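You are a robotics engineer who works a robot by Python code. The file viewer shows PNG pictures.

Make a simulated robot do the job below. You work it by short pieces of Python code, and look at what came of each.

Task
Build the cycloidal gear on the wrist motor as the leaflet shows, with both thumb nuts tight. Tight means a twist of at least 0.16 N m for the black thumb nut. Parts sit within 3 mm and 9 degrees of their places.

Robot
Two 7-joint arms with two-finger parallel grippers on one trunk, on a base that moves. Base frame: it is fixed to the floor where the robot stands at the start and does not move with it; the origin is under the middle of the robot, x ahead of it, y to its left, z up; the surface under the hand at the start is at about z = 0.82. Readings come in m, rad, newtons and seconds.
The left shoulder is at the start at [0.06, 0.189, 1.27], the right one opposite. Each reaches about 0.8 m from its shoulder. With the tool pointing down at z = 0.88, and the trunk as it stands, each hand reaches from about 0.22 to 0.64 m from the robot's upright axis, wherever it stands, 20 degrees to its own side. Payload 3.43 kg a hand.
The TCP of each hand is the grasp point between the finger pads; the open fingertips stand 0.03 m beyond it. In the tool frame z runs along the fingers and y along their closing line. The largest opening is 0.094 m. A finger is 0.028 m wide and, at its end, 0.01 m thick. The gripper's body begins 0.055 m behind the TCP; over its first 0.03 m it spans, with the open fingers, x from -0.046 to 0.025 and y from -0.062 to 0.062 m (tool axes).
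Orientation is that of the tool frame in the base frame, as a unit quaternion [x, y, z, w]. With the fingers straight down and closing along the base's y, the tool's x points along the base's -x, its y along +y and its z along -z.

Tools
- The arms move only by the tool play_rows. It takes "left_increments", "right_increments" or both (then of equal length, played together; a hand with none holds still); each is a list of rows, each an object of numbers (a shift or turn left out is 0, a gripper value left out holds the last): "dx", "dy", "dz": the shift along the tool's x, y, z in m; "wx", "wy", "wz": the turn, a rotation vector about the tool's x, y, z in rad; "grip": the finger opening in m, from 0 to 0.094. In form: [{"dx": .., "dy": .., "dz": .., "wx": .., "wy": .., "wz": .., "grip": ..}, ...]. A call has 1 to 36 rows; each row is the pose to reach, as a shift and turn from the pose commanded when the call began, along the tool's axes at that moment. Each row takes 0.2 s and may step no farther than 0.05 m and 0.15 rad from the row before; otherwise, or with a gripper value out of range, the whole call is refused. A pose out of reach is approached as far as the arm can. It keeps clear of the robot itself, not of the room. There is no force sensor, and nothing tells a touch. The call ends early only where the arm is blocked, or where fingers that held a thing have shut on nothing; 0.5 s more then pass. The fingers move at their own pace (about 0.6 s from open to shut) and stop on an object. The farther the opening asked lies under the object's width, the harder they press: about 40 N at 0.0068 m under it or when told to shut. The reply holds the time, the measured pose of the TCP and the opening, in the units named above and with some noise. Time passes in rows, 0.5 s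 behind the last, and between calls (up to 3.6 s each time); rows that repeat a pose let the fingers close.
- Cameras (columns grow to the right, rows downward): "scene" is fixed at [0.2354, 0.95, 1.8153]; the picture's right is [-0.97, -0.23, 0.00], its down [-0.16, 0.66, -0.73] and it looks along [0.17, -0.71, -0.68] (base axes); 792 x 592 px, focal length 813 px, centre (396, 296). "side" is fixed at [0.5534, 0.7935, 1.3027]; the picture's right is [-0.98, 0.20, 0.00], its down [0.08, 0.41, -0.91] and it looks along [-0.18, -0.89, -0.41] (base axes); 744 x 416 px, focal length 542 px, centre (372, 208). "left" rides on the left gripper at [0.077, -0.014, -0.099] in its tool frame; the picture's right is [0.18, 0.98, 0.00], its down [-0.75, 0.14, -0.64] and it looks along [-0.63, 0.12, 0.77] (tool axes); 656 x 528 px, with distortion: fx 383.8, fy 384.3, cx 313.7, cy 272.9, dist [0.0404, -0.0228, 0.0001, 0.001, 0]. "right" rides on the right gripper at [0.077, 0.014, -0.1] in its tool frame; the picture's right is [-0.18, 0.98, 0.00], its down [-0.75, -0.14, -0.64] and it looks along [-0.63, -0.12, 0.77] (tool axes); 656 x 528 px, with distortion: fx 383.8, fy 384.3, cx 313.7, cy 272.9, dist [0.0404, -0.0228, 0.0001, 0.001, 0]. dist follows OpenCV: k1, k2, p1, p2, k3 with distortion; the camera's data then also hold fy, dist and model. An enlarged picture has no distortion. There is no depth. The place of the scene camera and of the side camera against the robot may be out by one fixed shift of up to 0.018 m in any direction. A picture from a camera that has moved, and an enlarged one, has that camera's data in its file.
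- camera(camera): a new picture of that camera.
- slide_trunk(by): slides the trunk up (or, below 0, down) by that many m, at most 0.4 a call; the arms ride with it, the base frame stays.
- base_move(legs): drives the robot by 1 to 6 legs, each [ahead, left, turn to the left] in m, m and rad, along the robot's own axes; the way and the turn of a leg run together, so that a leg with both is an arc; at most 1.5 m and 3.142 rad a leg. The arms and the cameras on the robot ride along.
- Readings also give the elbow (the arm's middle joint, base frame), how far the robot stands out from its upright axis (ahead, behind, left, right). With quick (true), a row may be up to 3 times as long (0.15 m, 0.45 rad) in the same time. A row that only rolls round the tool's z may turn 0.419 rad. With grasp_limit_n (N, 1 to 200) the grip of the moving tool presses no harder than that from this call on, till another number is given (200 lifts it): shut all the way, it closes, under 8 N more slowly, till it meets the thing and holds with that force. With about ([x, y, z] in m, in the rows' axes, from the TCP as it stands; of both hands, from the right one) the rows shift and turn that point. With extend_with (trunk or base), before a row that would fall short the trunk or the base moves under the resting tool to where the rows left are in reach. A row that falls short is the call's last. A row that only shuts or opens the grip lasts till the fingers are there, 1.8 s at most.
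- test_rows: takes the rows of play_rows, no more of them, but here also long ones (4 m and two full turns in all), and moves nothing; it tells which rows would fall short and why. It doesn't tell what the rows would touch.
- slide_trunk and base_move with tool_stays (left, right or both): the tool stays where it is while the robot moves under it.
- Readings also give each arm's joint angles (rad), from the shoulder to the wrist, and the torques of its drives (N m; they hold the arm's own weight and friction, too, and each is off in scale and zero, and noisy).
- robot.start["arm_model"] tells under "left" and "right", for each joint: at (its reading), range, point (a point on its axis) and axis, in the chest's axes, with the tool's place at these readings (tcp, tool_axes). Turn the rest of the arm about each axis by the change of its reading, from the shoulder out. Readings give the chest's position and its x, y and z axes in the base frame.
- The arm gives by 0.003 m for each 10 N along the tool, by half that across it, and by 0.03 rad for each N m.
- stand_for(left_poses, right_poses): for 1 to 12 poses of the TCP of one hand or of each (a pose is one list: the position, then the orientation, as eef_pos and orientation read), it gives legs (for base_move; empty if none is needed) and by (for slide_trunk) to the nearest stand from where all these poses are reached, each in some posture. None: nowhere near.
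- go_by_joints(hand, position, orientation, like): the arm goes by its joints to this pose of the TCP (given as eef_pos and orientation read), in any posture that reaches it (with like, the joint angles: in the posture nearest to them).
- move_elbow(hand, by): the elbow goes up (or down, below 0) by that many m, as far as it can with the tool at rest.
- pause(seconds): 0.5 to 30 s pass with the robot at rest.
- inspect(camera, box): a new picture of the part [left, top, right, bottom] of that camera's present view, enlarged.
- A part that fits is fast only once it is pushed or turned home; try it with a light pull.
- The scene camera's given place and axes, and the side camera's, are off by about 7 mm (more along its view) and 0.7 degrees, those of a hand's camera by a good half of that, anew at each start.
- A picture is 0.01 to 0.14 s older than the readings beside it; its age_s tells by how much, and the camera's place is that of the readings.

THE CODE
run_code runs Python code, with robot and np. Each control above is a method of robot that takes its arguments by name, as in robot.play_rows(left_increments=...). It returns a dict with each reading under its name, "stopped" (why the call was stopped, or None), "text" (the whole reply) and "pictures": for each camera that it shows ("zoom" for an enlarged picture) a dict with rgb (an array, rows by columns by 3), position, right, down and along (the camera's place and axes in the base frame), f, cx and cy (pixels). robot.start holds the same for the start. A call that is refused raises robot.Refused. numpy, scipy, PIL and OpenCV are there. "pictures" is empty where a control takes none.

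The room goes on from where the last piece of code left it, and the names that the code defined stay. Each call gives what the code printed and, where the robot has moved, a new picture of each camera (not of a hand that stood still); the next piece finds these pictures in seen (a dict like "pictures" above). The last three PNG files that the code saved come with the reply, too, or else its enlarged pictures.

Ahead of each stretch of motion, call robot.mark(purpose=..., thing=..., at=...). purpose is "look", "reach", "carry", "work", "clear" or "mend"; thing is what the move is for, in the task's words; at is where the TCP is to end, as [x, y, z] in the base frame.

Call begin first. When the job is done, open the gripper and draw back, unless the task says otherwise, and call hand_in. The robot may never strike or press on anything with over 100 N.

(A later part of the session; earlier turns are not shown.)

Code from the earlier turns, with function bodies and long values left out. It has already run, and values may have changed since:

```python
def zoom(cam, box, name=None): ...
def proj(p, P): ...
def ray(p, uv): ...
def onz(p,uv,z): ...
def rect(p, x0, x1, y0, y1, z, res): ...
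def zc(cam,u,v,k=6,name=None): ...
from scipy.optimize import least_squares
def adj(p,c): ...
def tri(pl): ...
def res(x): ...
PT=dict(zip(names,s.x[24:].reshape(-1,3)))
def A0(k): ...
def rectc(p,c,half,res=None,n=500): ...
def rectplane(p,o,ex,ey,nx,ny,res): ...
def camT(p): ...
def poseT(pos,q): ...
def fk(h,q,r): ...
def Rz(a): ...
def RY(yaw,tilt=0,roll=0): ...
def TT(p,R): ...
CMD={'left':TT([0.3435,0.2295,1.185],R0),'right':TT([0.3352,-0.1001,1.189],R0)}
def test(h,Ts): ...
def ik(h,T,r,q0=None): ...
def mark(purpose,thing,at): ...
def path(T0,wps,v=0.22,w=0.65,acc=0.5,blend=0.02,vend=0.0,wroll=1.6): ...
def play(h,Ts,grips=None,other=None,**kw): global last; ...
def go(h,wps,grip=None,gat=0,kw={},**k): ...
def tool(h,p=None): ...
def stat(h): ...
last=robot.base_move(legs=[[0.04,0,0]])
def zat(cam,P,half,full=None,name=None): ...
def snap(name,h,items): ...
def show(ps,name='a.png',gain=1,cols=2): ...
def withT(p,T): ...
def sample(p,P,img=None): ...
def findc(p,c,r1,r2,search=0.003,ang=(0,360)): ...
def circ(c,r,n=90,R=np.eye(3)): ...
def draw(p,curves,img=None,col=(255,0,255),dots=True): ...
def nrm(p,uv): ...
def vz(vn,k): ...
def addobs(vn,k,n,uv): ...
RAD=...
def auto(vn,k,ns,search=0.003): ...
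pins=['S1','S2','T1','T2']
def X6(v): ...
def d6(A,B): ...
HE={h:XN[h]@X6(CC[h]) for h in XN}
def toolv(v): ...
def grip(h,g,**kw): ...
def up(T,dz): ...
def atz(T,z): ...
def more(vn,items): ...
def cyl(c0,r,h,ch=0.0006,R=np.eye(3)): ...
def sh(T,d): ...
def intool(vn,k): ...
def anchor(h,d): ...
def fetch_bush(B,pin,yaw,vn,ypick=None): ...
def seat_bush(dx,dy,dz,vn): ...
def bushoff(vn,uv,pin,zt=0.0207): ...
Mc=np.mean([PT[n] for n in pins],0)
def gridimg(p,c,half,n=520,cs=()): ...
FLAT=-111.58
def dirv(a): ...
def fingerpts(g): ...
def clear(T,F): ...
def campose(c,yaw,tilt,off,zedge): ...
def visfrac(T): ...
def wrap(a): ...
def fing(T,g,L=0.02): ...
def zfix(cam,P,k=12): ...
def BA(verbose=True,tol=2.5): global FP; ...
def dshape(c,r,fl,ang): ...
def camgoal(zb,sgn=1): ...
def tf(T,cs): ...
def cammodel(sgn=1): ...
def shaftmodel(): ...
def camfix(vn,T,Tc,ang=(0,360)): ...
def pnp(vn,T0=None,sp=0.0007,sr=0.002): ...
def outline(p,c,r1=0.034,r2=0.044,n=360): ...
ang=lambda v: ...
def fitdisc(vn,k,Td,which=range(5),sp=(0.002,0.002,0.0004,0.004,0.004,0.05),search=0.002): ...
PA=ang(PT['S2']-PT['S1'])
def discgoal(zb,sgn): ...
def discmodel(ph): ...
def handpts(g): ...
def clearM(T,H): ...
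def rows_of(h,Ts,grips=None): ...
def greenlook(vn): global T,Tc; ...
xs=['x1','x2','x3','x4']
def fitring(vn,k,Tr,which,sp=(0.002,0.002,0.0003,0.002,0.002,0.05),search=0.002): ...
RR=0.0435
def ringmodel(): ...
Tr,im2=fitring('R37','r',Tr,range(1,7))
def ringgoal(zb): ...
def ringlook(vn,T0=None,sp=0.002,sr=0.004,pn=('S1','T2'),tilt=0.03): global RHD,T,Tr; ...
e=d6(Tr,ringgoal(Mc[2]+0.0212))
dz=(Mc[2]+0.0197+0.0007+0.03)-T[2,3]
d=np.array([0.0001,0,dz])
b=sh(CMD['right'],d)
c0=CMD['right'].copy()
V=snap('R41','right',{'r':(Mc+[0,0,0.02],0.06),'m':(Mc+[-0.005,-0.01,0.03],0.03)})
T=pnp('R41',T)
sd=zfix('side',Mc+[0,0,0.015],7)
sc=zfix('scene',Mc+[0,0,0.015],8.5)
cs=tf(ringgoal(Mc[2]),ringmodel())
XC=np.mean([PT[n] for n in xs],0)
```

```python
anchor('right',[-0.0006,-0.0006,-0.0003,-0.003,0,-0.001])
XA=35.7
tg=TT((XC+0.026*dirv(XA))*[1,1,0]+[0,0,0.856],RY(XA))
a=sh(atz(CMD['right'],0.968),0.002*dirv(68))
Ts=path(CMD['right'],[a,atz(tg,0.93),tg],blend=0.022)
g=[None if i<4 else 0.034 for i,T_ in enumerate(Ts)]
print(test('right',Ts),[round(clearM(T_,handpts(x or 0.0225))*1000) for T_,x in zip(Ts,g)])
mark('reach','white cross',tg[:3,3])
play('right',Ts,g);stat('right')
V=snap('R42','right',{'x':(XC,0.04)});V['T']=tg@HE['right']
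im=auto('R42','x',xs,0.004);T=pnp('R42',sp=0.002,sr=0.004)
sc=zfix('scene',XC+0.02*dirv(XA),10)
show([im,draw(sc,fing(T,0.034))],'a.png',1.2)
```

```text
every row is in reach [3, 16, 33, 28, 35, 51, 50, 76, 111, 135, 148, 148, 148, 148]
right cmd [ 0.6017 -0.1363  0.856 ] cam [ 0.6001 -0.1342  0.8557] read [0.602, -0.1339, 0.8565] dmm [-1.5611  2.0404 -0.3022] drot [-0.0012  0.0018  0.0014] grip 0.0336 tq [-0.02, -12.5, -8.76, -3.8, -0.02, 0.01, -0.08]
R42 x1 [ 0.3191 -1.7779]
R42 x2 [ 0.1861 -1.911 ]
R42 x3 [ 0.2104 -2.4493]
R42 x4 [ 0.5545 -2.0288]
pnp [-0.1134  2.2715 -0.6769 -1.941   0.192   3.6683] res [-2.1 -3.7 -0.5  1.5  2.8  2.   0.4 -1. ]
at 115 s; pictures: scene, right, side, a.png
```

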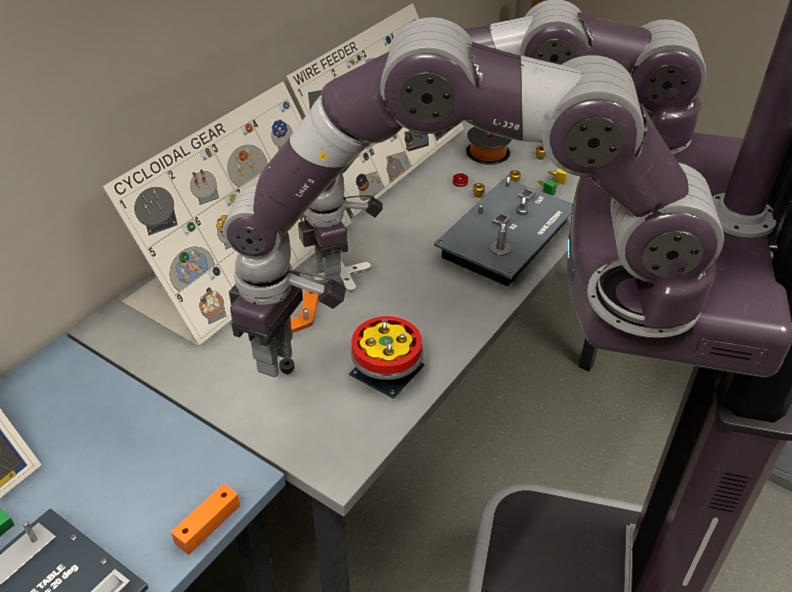

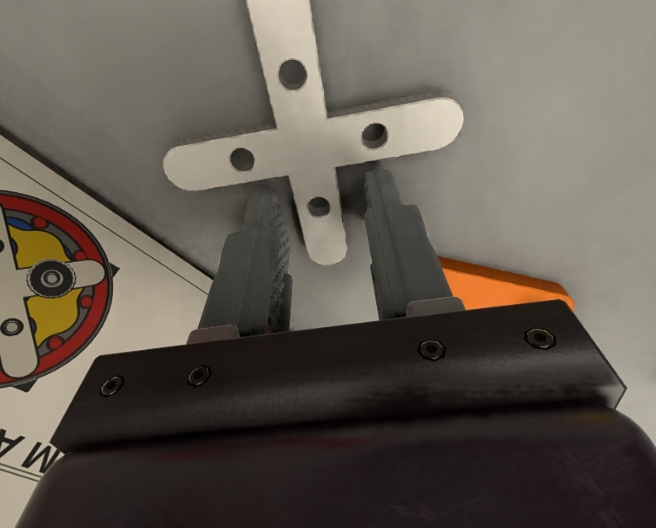

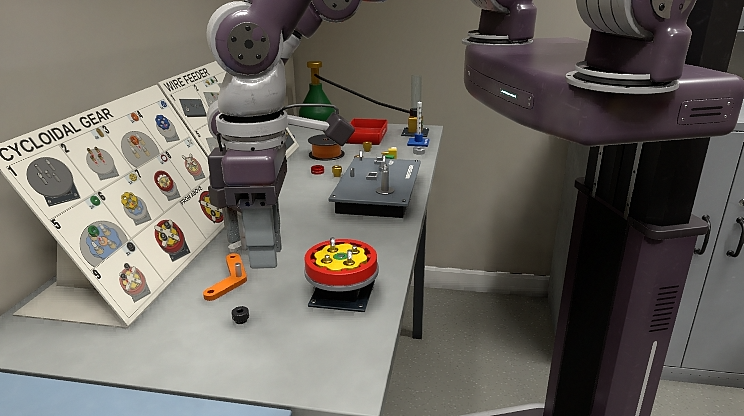

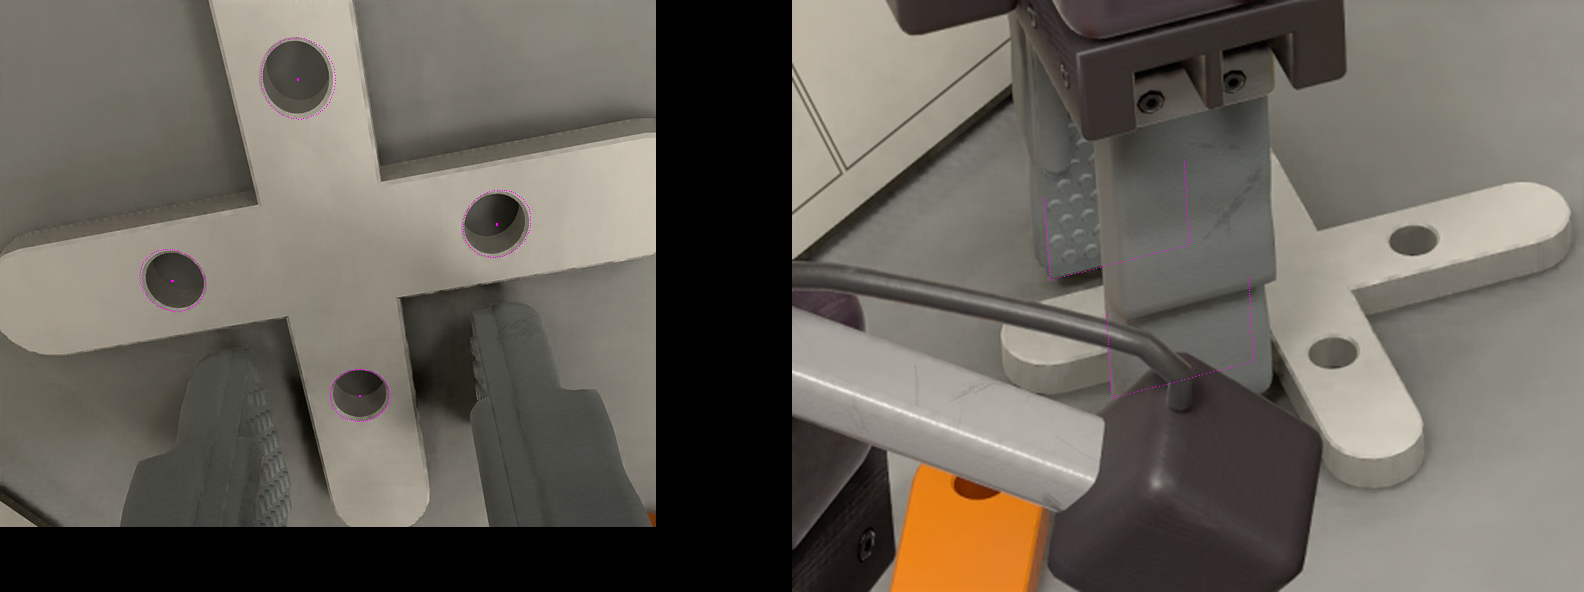

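```python
CMD['right']=T.copy()
tg=TT((XC+0.026*dirv(XA))*[1,1,0]+[0,0,0.8518],T[:3,:3])
play('right',[tg,tg],[0.028,0.0],grasp_limit_n=30);stat('right')
XH=0.0077
def fitcross(vn,k,Tx,which=range(4),sp=(0.002,0.002,0.0004,0.002,0.002,0.05),search=0.002):
    p=vz(vn,k);H=np.array([0.0245*dirv(90*i)-[0,0,0.0005] for i in which]);U=[];cs=[]
    for h_ in H:
        c=findc(p,(Tx@np.r_[h_,1])[:3],0.0042,0.0046,search=search);U.append(proj(p,c));cs.append(circ(c,0.0044))
    def f(x):
        D=Tx@X6(x);return np.r_[((proj(p,H@D[:3,:3].T+D[:3,3])-U)/0.4).ravel(),x/sp]
    s=least_squares(f,np.zeros(6),x_scale=0.001,loss='soft_l1');print('cross',s.x*1000,np.round(s.fun[:-6],1))
    return Tx@X6(s.x),draw(p,cs)
def crossmodel():
    th=np.linspace(-np.pi/2,np.pi/2,20);arm=np.vstack([np.linspace([0.009,-0.009,0],[0.0455,-0.009,0],25),np.stack([0.0455+0.009*np.cos(th),0.009*np.sin(th),0*th],-1),np.linspace([0.0455,0.009,0],[0.009,0.009,0],25)])
    O=np.vstack([arm@Rz(90*i).T for i in range(4)])
    return [circ(0.0245*dirv(90*i),0.0049,40) for i in range(4)]+[O-[0,0,0.0005],O-[0,0,XH-0.0005]]
V=snap('R43','right',{'x':(XC,0.04)});V['T']=tg@HE['right']
Tx,im=fitcross('R43','x',TT(XC,Rz(XA)));XHD=np.linalg.inv(tg)@Tx
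assert 0.016<last['right_gripper_width']<0.019
def crossgoal(zb): return TT(Mc*[1,1,0]+[0,0,zb+XH],Rz(PA))
hv=crossgoal(PT['T1'][2]+0.006)@np.linalg.inv(XHD)
mark('carry','white cross',hv[:3,3])
go('right',[atz(tg,hv[2,3]+0.012),up(hv,0.012),hv],blend=0.035,v=0.18);stat('right')
V=snap('R44','right',{'x':((hv@XHD)[:3,3],0.04),'w':(Mc+[0,0,0.025],0.06)});V['T']=hv@HE['right']
sd=zfix('side',Mc+[0,0,0.035],7);sc=zfix('scene',Mc+[0,0,0.035],9)
show([V['z']['x'],V['z']['w'],sd,sc],'a.png',1.2)
```

```text
right cmd [ 0.6017 -0.1363  0.8518] cam [ 0.6006 -0.1365  0.8506] read [0.6008, -0.137, 0.8509] dmm [-1.0261 -0.261  -1.2311] drot [ 0.001  -0.0022 -0.0011] grip 0.017 tq [-0.05, -12.57, -9.12, -4.23, -0.02, 0.06, -0.05]
cross [ 1.028  -0.062   0.1481  0.3301  0.397   3.786 ] [-0.2  0.4 -0.5 -0.4  0.3 -0.2  0.3  0.1]
right cmd [0.4654 0.0737 0.948 ] cam [0.4652 0.0725 0.9479] read [0.4644, 0.0729, 0.9508] dmm [-0.2005 -1.2031 -0.1216] drot [ 0.0016 -0.0015 -0.0038] grip 0.017 tq [-0.73, -11.58, -8.4, -3.31, -0.02, -0.06, -0.04]
at 119 s; pictures: scene, right, side, a.png
```

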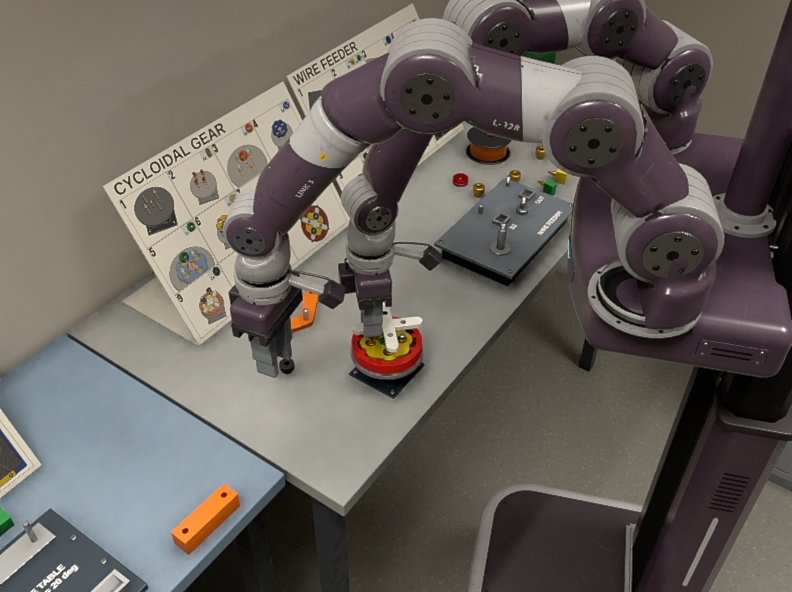

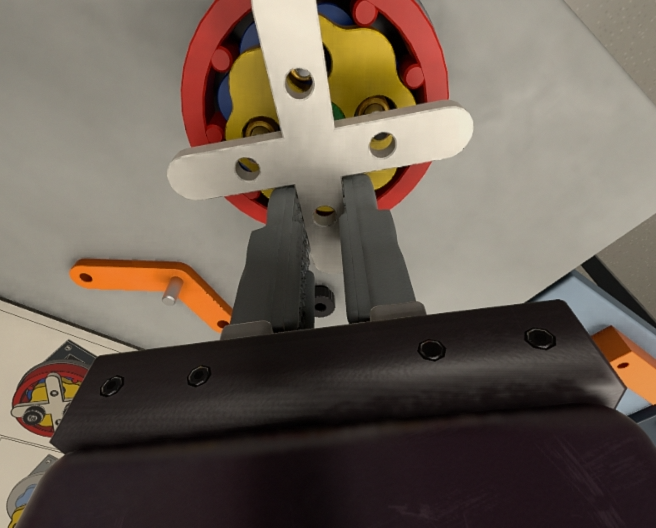

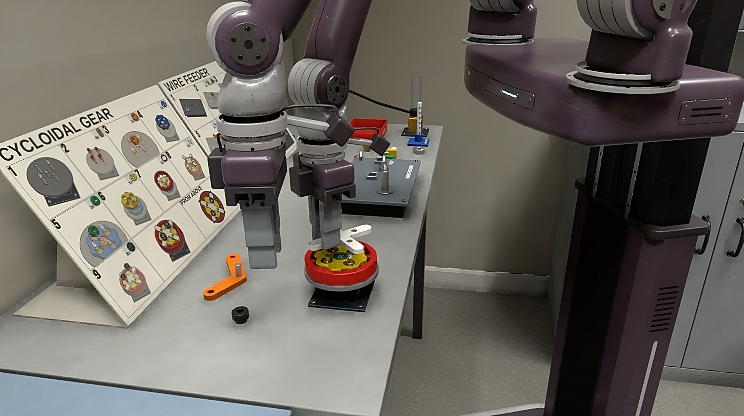

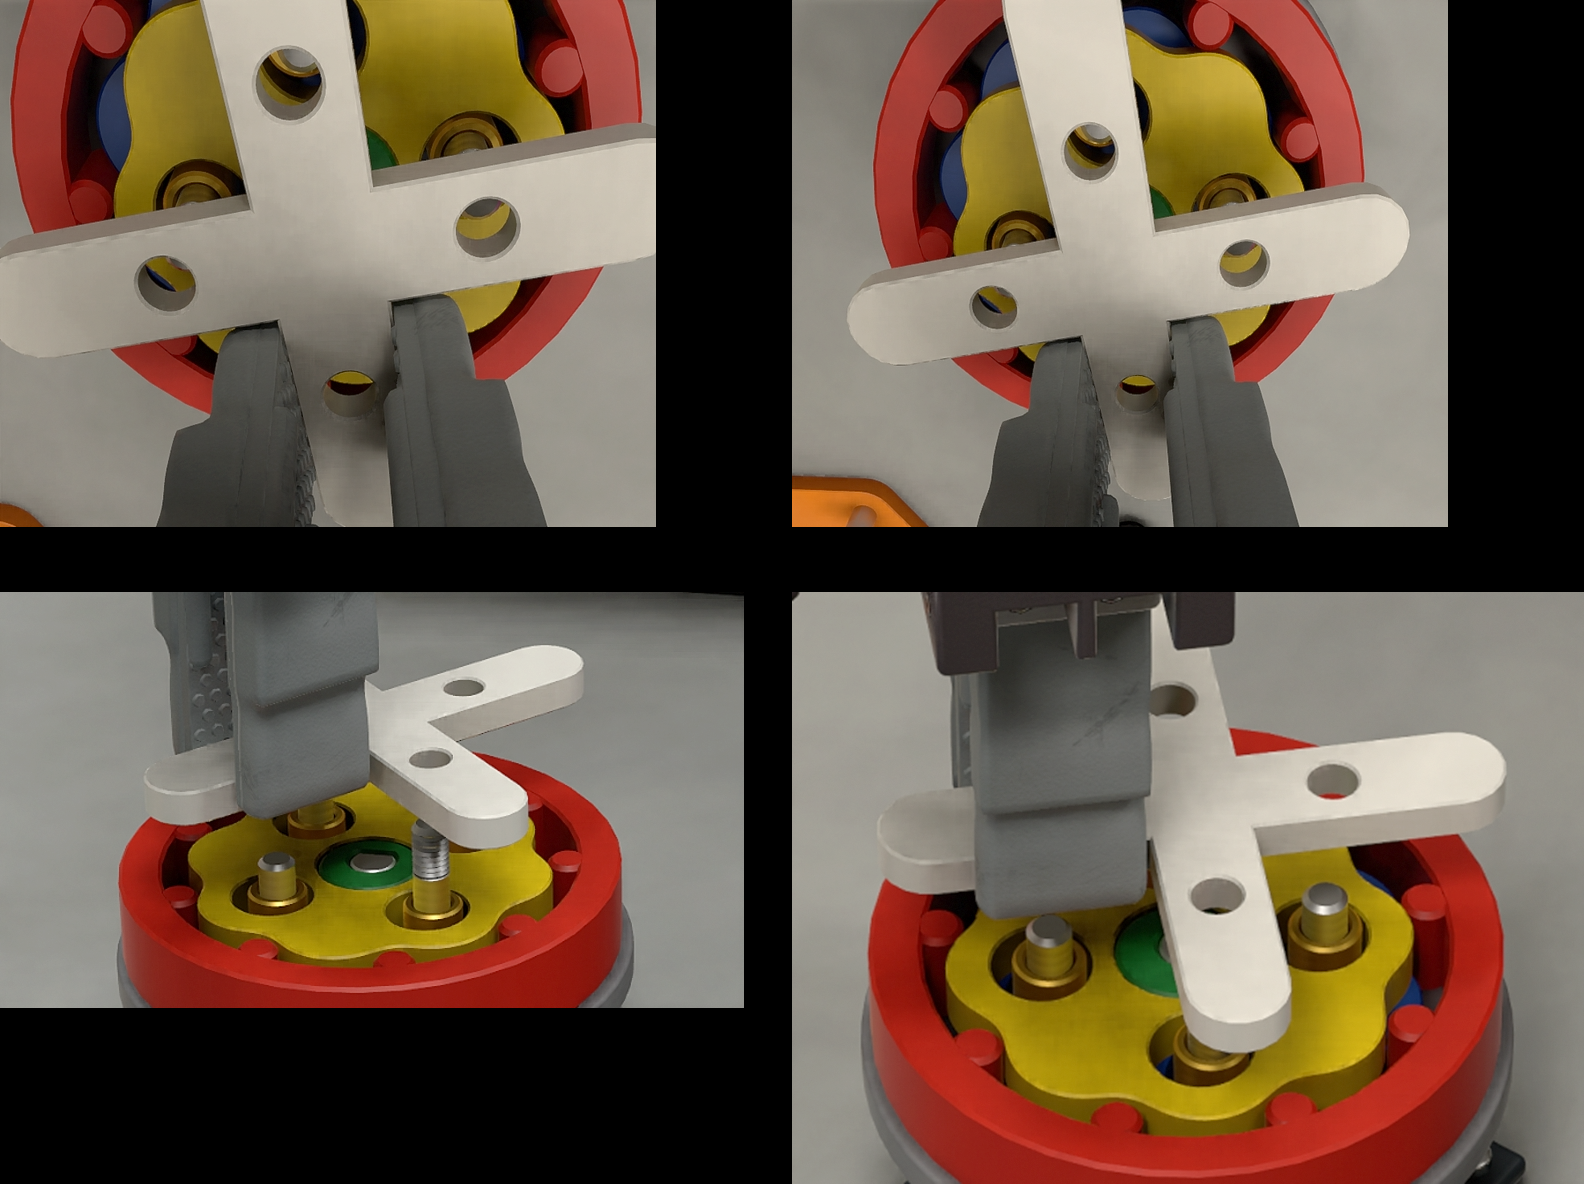

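```python
Trf,_=fitring('R41','r',ringgoal(Mc[2]),range(2,6),search=0.001);print(d6(Trf,ringgoal(Mc[2]))*1000)
for i in range(9): PT['r%d'%i]=(Trf@np.r_[RR*dirv(40*i),1])[:3]
RAD['r']=(0.0027,0.0033)
more('R44',{'lev':(PT['lev'],0.02)})
im=auto('R44','w',['r2','r3','r5'],0.002);auto('R44','lev',['lev'])
T=pnp('R44',sp=0.002,sr=0.004)
Tx,im2=fitcross('R44','x',T@XHD,which=[1,2,3],sp=(0.0005,0.0005,0.0005,0.004,0.004,0.005),search=0.001);XHD=np.linalg.inv(T)@Tx
print(d6(Tx,crossgoal(PT['T1'][2]))*1000)
cs=tf(Tx,crossmodel());rs=[circ(PT['r%d'%i],0.003,30) for i in range(9)]+[circ(PT[n],0.003,30) for n in pins[:2]]
show([draw(vz('R44','w'),cs,im),draw(sd,cs+rs),draw(sc,cs+rs)],'a.png',1.0)
```

```text
ring [-0.0995 -0.16    0.539  -0.2963  0.7688 -4.3308] [-0.3 -0.1 -0.1  0.5  0.6 -0.2 -0.1 -0.4]
[ 0.0536 -0.1806  0.539  -0.7717  0.2886 -4.3308]
R44 r2 [0.2292 0.2345]
R44 r3 [0.3715 0.262 ]
R44 r5 [0.4689 0.4672]
R44 lev [-0.5236  2.1739]
pnp [-0.6145 -0.57    0.7982 -0.5844 -3.3216 -4.562 ] res [-0.2 -0.5 -0.3 -0.   1.   0.4 -0.4  0.1]
cross [0.0111 0.0003 0.0673 0.825  0.6228 0.4747] [-0.3  0.   0.2 -0.3  0.1  0.3]
[-0.5677 -0.4752  6.7953 -0.0738 -2.4232 -4.0867]
at 119 s; pictures: a.png
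```

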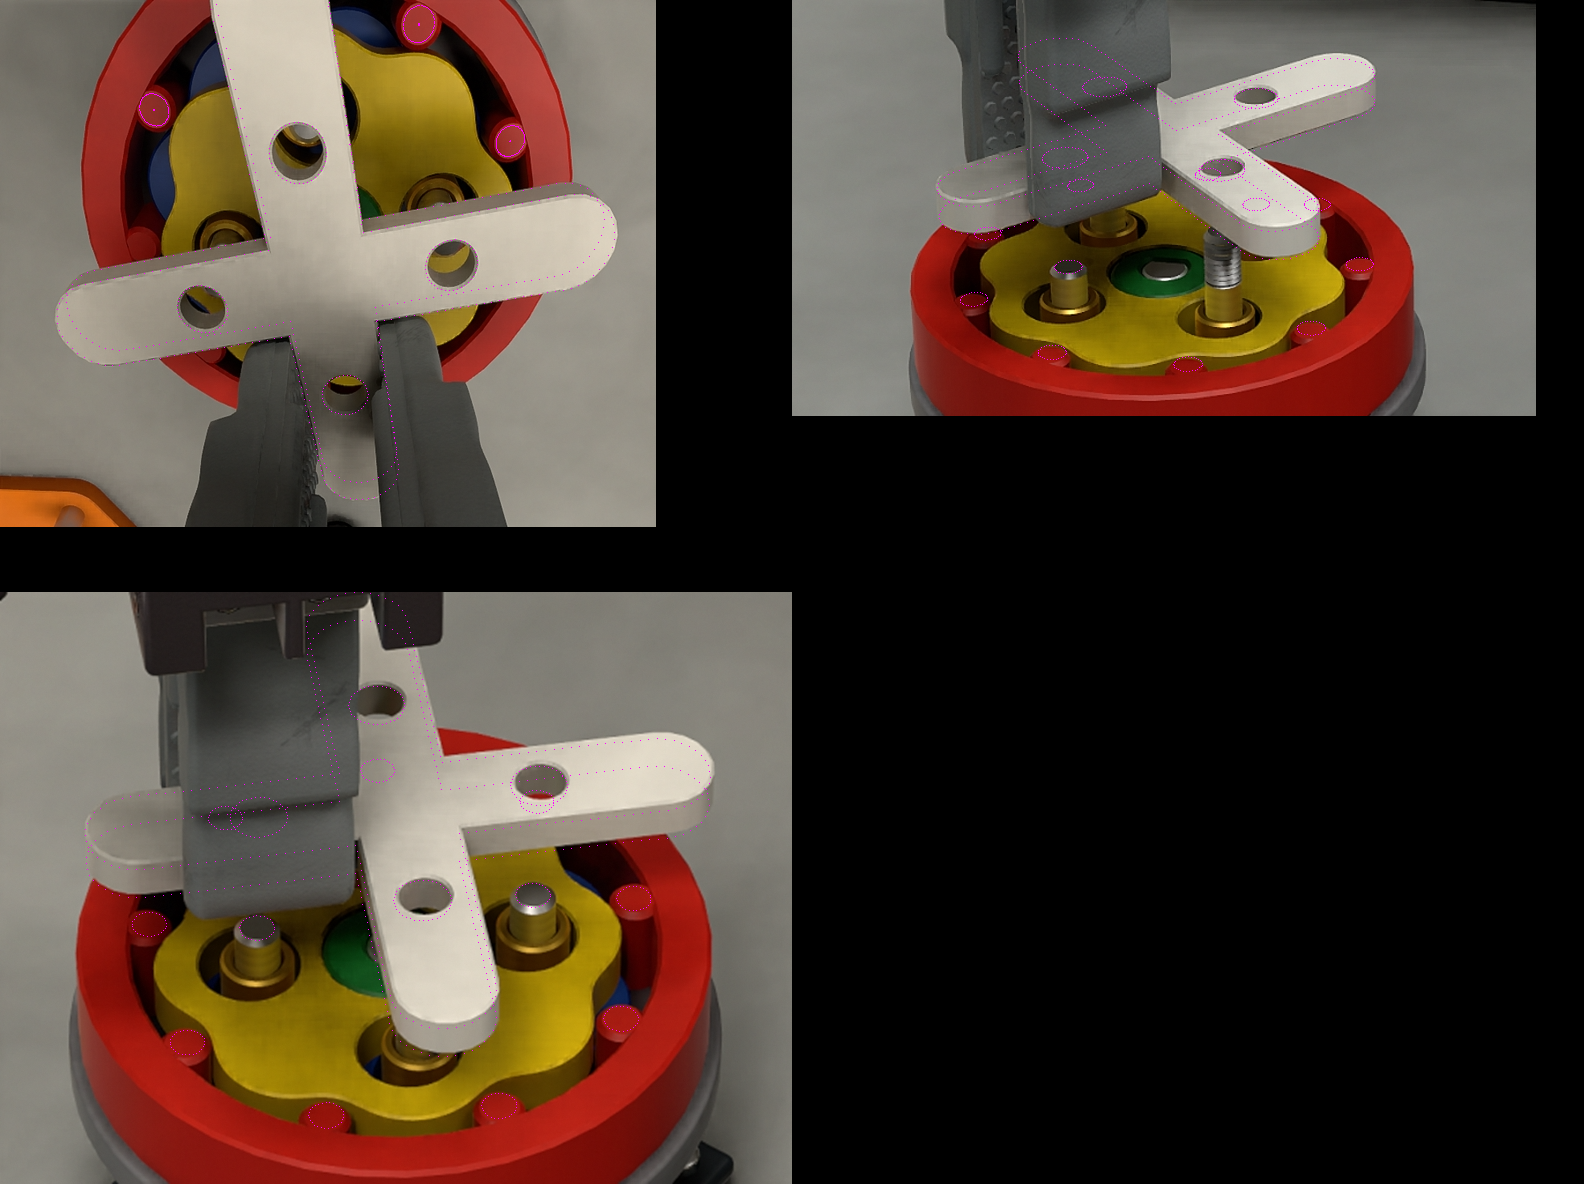

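```python
d=np.array([0.0005,0.0004,-0.0266]);b=sh(CMD['right'],d)
mark('carry','white cross',b[:3,3])
go('right',[up(b,0.0236),b],v=0.018,blend=0.002);stat('right')
T1=sh(T,d)
V=snap('R45','right',{'x':((T1@XHD)[:3,3],0.04)});V['T']=T1@HE['right']
im=auto('R45','x',['S1','T1','T2'],0.002);T=pnp('R45',T1,0.001,0.003)
print(d6(T@XHD,crossgoal(Mc[2]))*1000)
sd=zfix('side',Mc+[0,0,0.02],7)
show([im,draw(sd,tf(T@XHD,crossmodel()))],'a.png',1.0)
```

```text
right cmd [0.4659 0.0741 0.9214] cam [0.4653 0.0741 0.922 ] read [0.4642, 0.0736, 0.923] dmm [-0.6465 -0.055   0.6187] drot [ 0.0026 -0.0043 -0.002 ] grip 0.017 tq [2.64, -10.8, -7.1, -2.13, -0.23, 0.74, -0.09]
R45 S1 [-0.2864  0.4976]
R45 T1 [-0.2929  0.3858]
R45 T2 [-0.3226  0.4411]
pnp [-0.4195 -1.0086  1.0316  1.7618 -3.1878 -2.5244] res [-0.3  0.   0.1  0.3  0.1 -0.2]
[ 0.1441 -0.5028 20.869   2.2716 -2.2894 -2.0481]
at 122 s; pictures: scene, right, side, a.png
```

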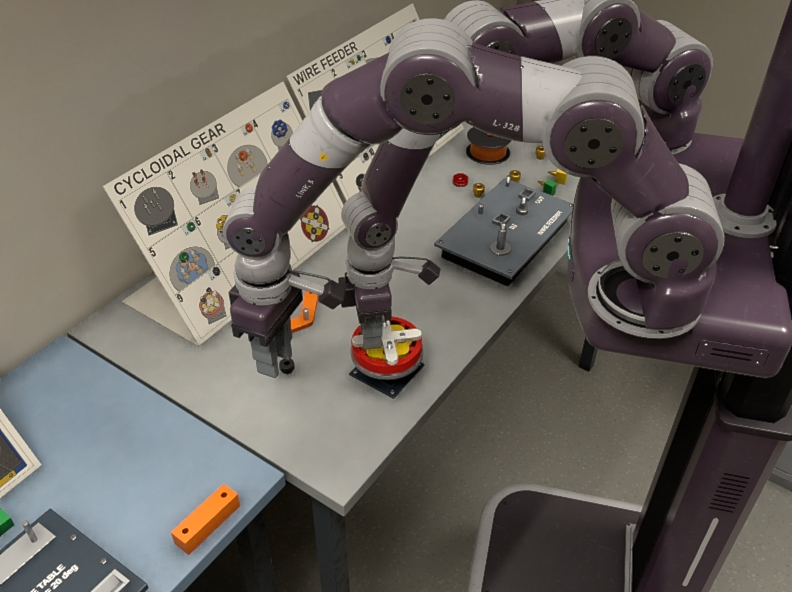

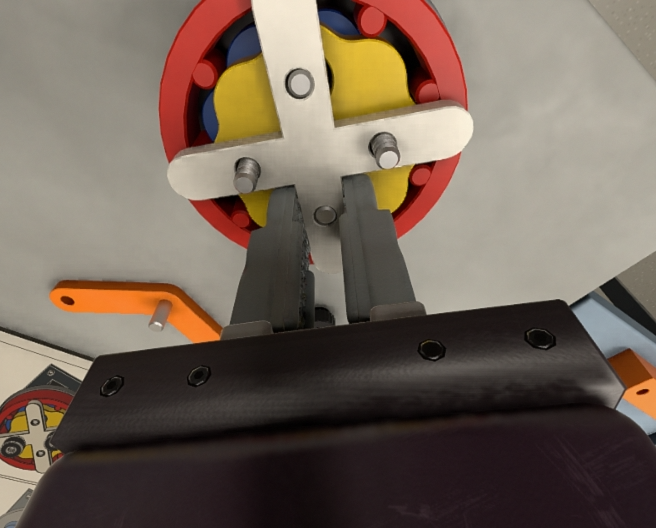

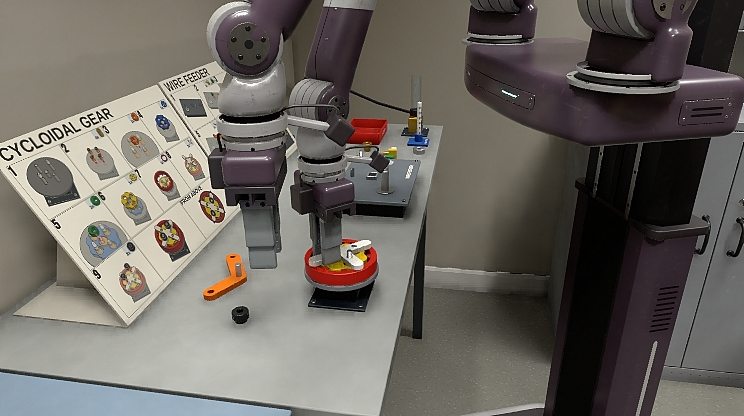

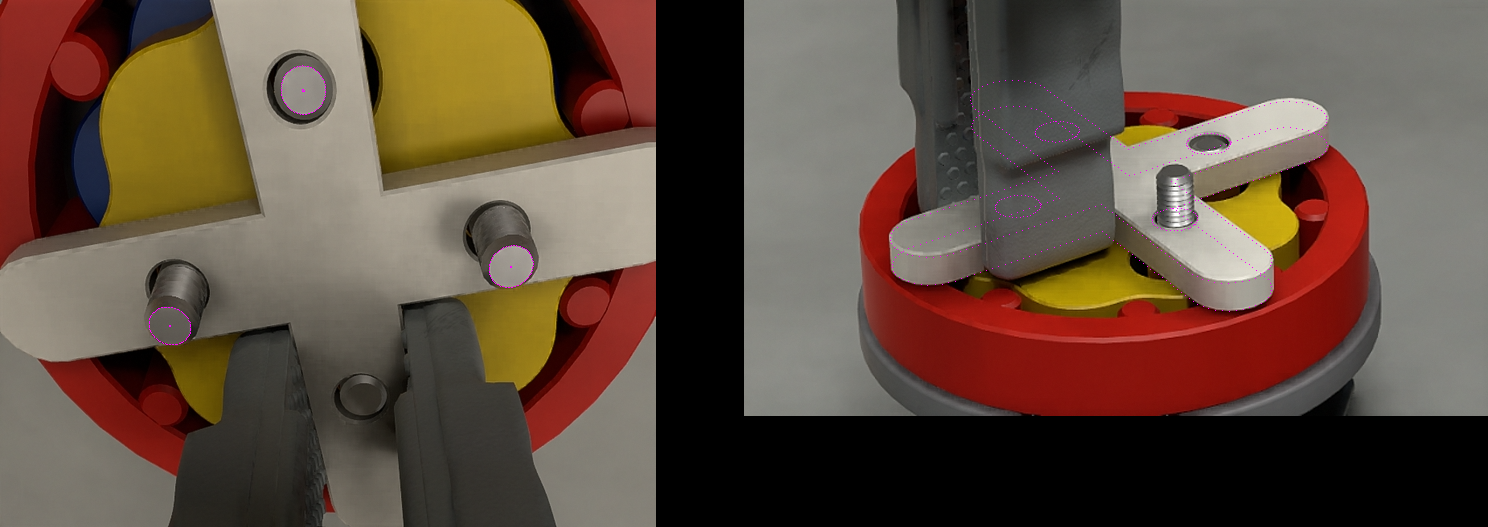

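```python
parkR=TT([0.38,-0.27,1.12],RY(-10))
mark('clear','white cross',parkR[:3,3])
grip('right',0.028)
go('right',[atz(CMD['right'],0.975),parkR],blend=0.02)
YS=145
tg=TT(PT['nut']+[0,0,0.03+0.012],RY(YS))
Ts=path(CMD['left'],[TT([0.58,0.17,0.99],RY(67)),up(tg,0.04),tg],w=0.72)
print(len(Ts),test('left',Ts))
mark('reach','black thumb nut',tg[:3,3])
play('left',Ts,[0.04]*len(Ts));stat('left');print(last['text'])
V=snap('L46','left',{'n':(PT['nut'],0.025)});V['T']=tg@HE['left']
im=auto('L46','n',['nut'],0.004);T=pnp('L46',sp=0.002,sr=0.004)
NH=0.018
def nutmodel(): return [circ([0,0,0],0.0052),circ([0,0,-0.0007],0.0128),circ([0,0,-0.0115],0.0128),circ([0,0,-NH+0.0005],0.009)]
cs=tf(TT(PT['nut'],np.eye(3)),nutmodel())+fing(T,0.04)
sd=zfix('side',PT['nut']+[0,0,0.005],9);sc=zfix('scene',PT['nut']+[0,0,0.005],13)
show([draw(vz('L46','n'),cs,im),draw(sd,cs),draw(sc,cs)],'a.png',1.4)
```

```text
23 every row is in reach
left cmd [0.5997 0.1028 0.8796] cam [0.6    0.1014 0.8805] read [0.5994, 0.1029, 0.8794] dmm [ 0.256  -1.3451  0.969 ] drot [ 0.0047 -0.0027  0.0009] grip 0.0396 tq [-0.25, -11.73, -8.06, -2.89, -0.05, -0.14, 0.0]
t: 130.4
left_eef_pos: [0.5994, 0.1029, 0.8794]
left_orientation: [0.953, -0.301, 0.0, -0.003]
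left_gripper_width: 0.0396
left_joint angles: [-0.173, 1.285, 0.333, 0.848, -0.009, 0.674, 2.709]
left_joint torques: [-0.25, -11.73, -8.06, -2.89, -0.05, -0.14, 0.0]
left_elbow: [0.4037, 0.137, 1.2767]
right_eef_pos: [0.3795, -0.2748, 1.1211]
right_orientation: [0.088, 0.996, 0.001, 0.001]
right_gripper_width: 0.0278
right_joint angles: [0.298, 0.096, 0.457, 2.089, 0.003, 0.496, -0.126]
right_joint torques: [0.28, -5.62, -6.78, -3.46, 0.02, 0.02, -0.06]
right_elbow: [0.2211, -0.226, 1.5487]
left joints allow a turn about the tool's z of: [5.585, -0.175]
trunk travel left (down, up): [-0.845, 0.145]
robot x, y, heading: [0.039, 0.0042, -0.002]
stands out: [0.658, 0.245, 0.264, 0.325]
chest position: [0.0424, -0.0011, 1.273]
chest axes: [[1.0, 0.0, -0.0019], [0.0, 1.0, 0.0004], [0.0019, -0.0004, 1.0]]
L46 nut [ 0.3996 -0.0488]
pnp [-0.2383 -0.2591  0.4928  4.4824 -1.9103 -0.055 ] res [-0.  0.]
at 130 s; pictures: scene, right, left, side, a.png
```

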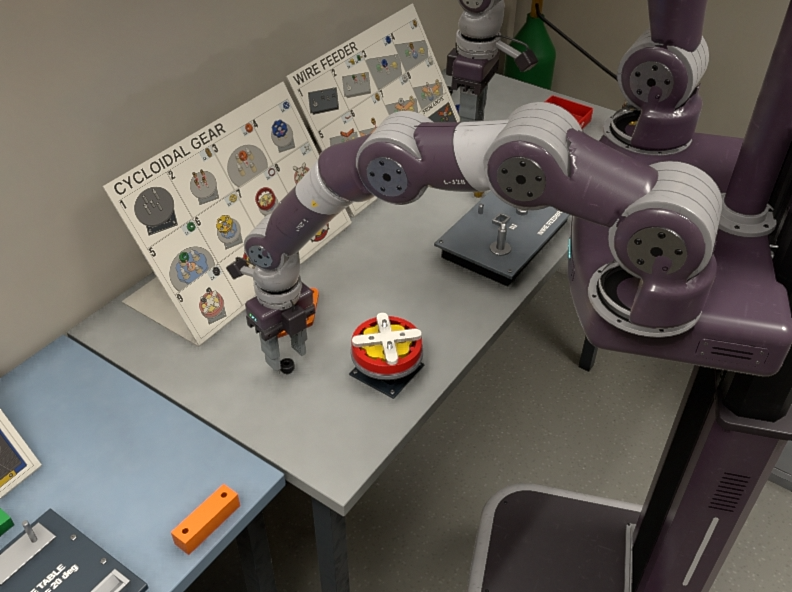

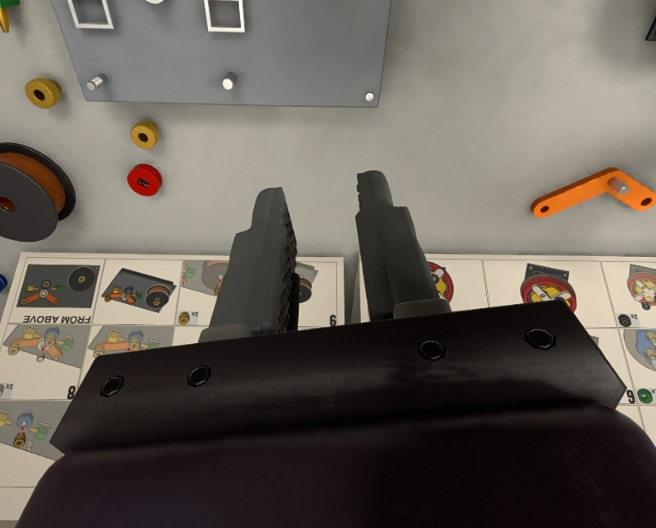

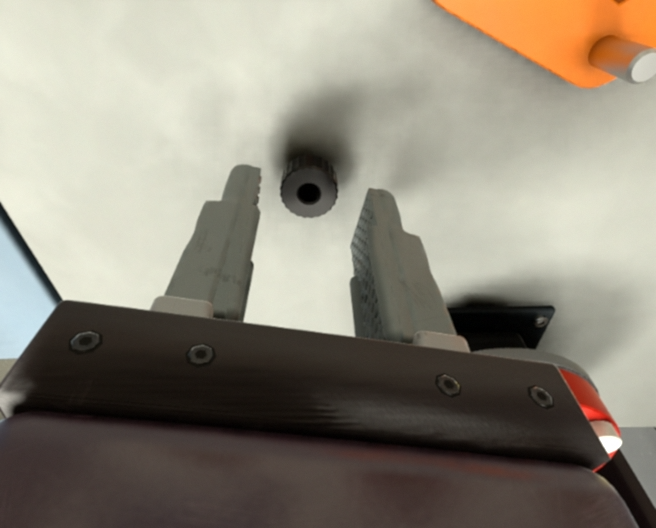

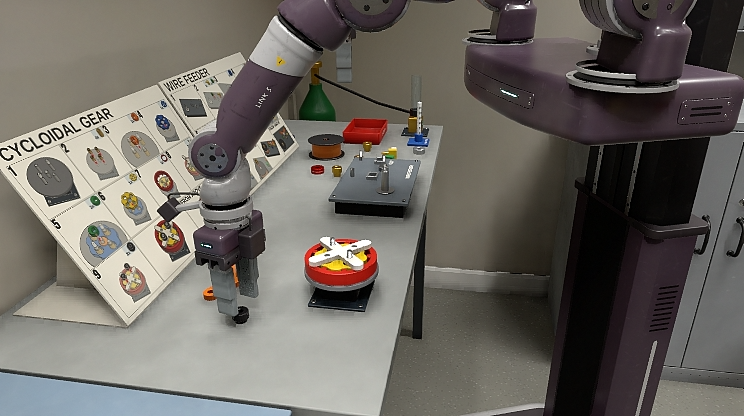

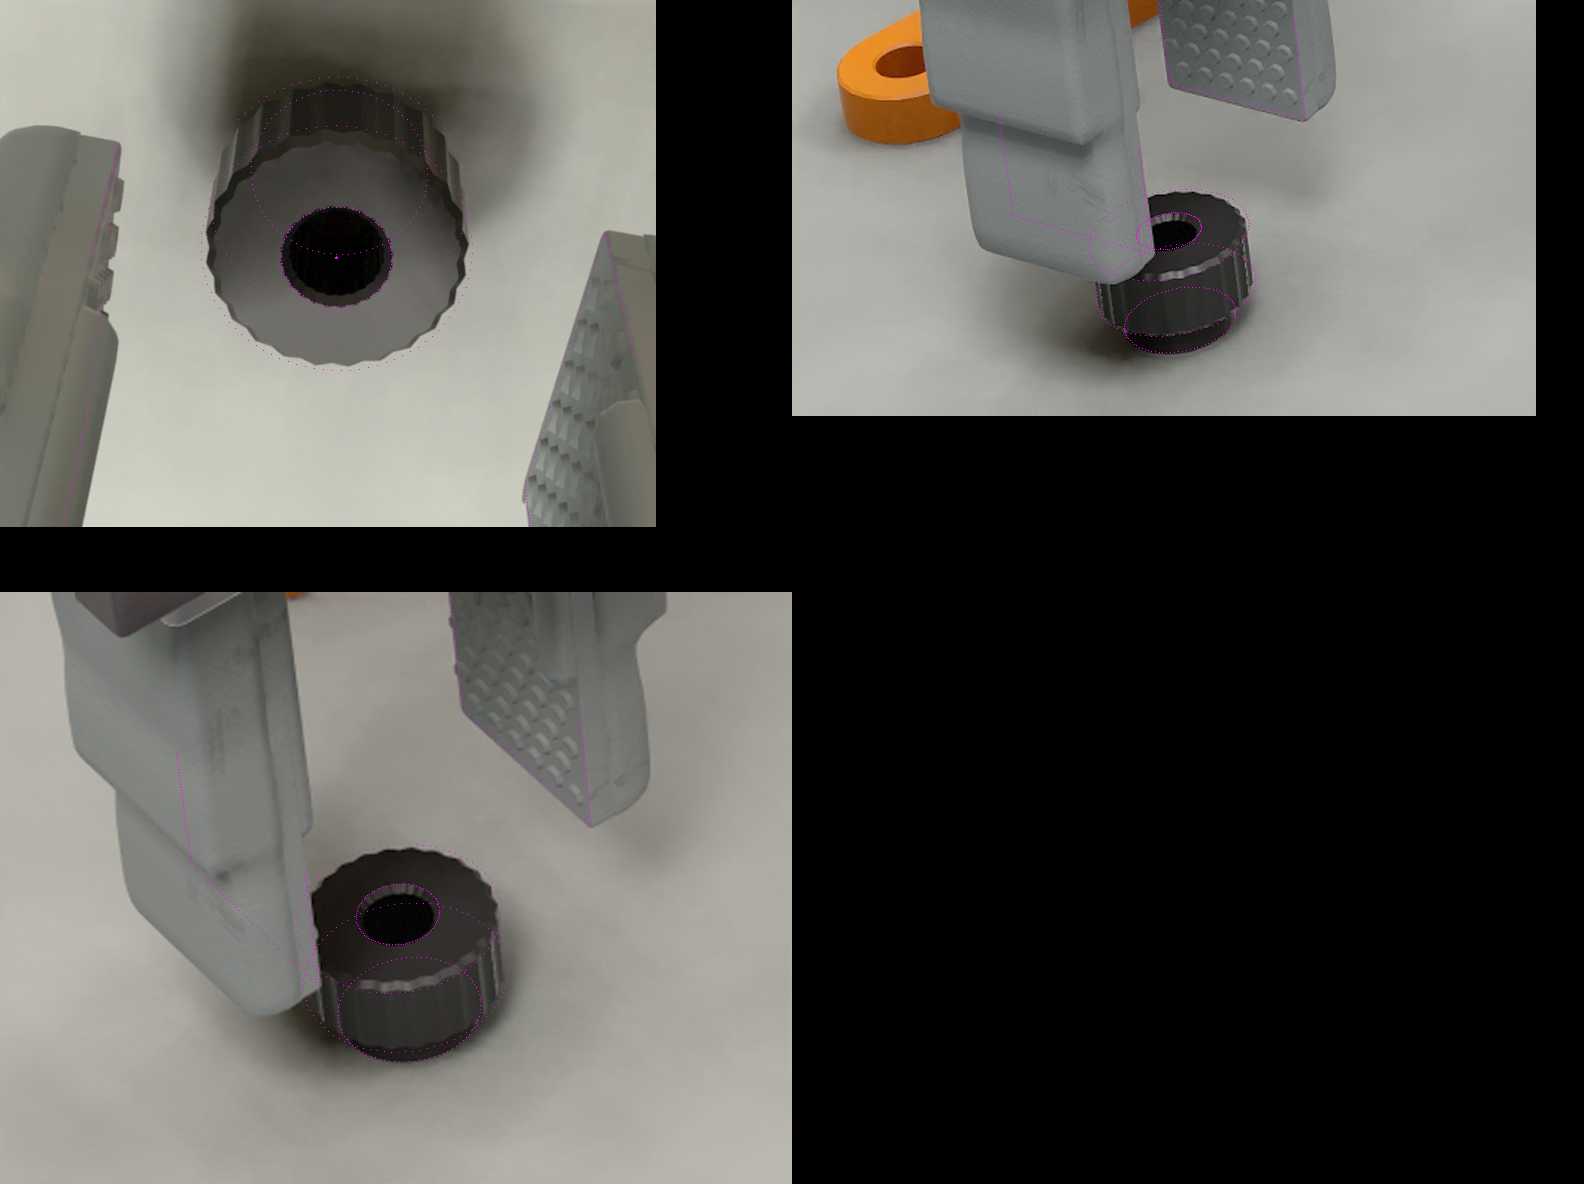

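```python
def nutmodel(): return [circ([0,0,0],0.0052),circ([0,0,-0.0007],0.0125),circ([0,0,-0.0115],0.0125),circ([0,0,-NH+0.0005],0.009)]
CMD['left']=T.copy()
tg=TT(PT['nut']-T[:3,:3]@[0,0,0.019],T[:3,:3])
Ts=path(T,[tg],v=0.06)
mark('reach','black thumb nut',tg[:3,3])
play('left',Ts+[tg,tg],[0.034]*(len(Ts)+1)+[0.0],grasp_limit_n=15);stat('left')
assert 0.022<last['left_gripper_width']<0.026
V=snap('L47','left',{'n':(PT['nut'],0.025)});V['T']=tg@HE['left']
c=findc(vz('L47','n'),PT['nut'],*RAD['n']);NHD=(np.linalg.inv(tg)@np.r_[c,1])[:3];print(NHD)
hv=TT(PT['T1']+[0,0,NH+0.01]-T[:3,:3]@NHD,T[:3,:3])
Ts=path(tg,[atz(tg,hv[2,3]+0.012),up(hv,0.012),hv],blend=0.035,v=0.18);print(test('left',Ts))
mark('carry','black thumb nut',hv[:3,3])
play('left',Ts);stat('left');print(last['text'])
V=snap('L48','left',{'n':(PT['T1']+[0,0,0.02],0.025),'m':(Mc+[0,0,0.03],0.04)});V['T']=hv@HE['left']
sd=zfix('side',PT['T1']+[0,0,0.008],11);sc=zfix('scene',PT['T1']+[0,0,0.008],14)
show([V['z']['n'],V['z']['m'],sd,sc],'a.png',1.2)
```

```text
left cmd [0.5997 0.1027 0.8566] cam [0.5991 0.1012 0.8572] read [0.6003, 0.1024, 0.8577] dmm [-0.6237 -1.4581  0.6418] drot [-0.0009 -0.0007 -0.0021] grip 0.0241 tq [-0.32, -11.32, -8.53, -3.49, -0.01, 0.16, 0.04]
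[ 0.0003 -0.      0.019 ]
every row is in reach
left cmd [0.4324 0.0864 0.9567] cam [0.4317 0.0843 0.9556] read [0.4339, 0.0868, 0.9557] dmm [-0.7285 -2.0215 -1.0832] drot [-0.0006  0.0045 -0.0004] grip 0.0241 tq [0.19, -8.66, -6.74, -1.67, 0.09, -0.13, -0.02]
t: 135.5
left_eef_pos: [0.4339, 0.0868, 0.9557]
left_orientation: [0.954, -0.3, -0.002, -0.001]
left_gripper_width: 0.0241
left_joint angles: [-0.297, 0.574, 0.723, 1.602, -0.009, 0.246, 2.834]
left_joint torques: [0.19, -8.66, -6.74, -1.67, 0.09, -0.13, -0.02]
left_elbow: [0.3363, 0.1163, 1.4177]
right_eef_pos: [0.3797, -0.2749, 1.1209]
right_orientation: [0.087, 0.996, 0.001, 0.001]
right_gripper_width: 0.0278
right_joint angles: [0.297, 0.098, 0.457, 2.086, 0.003, 0.496, -0.124]
right_joint torques: [0.61, -6.17, -6.92, -3.03, 0.03, -0.07, -0.16]
right_elbow: [0.2231, -0.2281, 1.5497]
left joints allow a turn about the tool's z of: [5.76, -0.175]
trunk travel left (down, up): [-0.845, 0.145]
robot x, y, heading: [0.039, 0.0042, -0.002]
stands out: [0.491, 0.245, 0.27, 0.326]
chest position: [0.042, -0.0012, 1.273]
chest axes: [[1.0, 0.0001, -0.0016], [-0.0001, 1.0, 0.0006], [0.0016, -0.0006, 1.0]]
at 136 s; pictures: scene, left, side, a.png
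```

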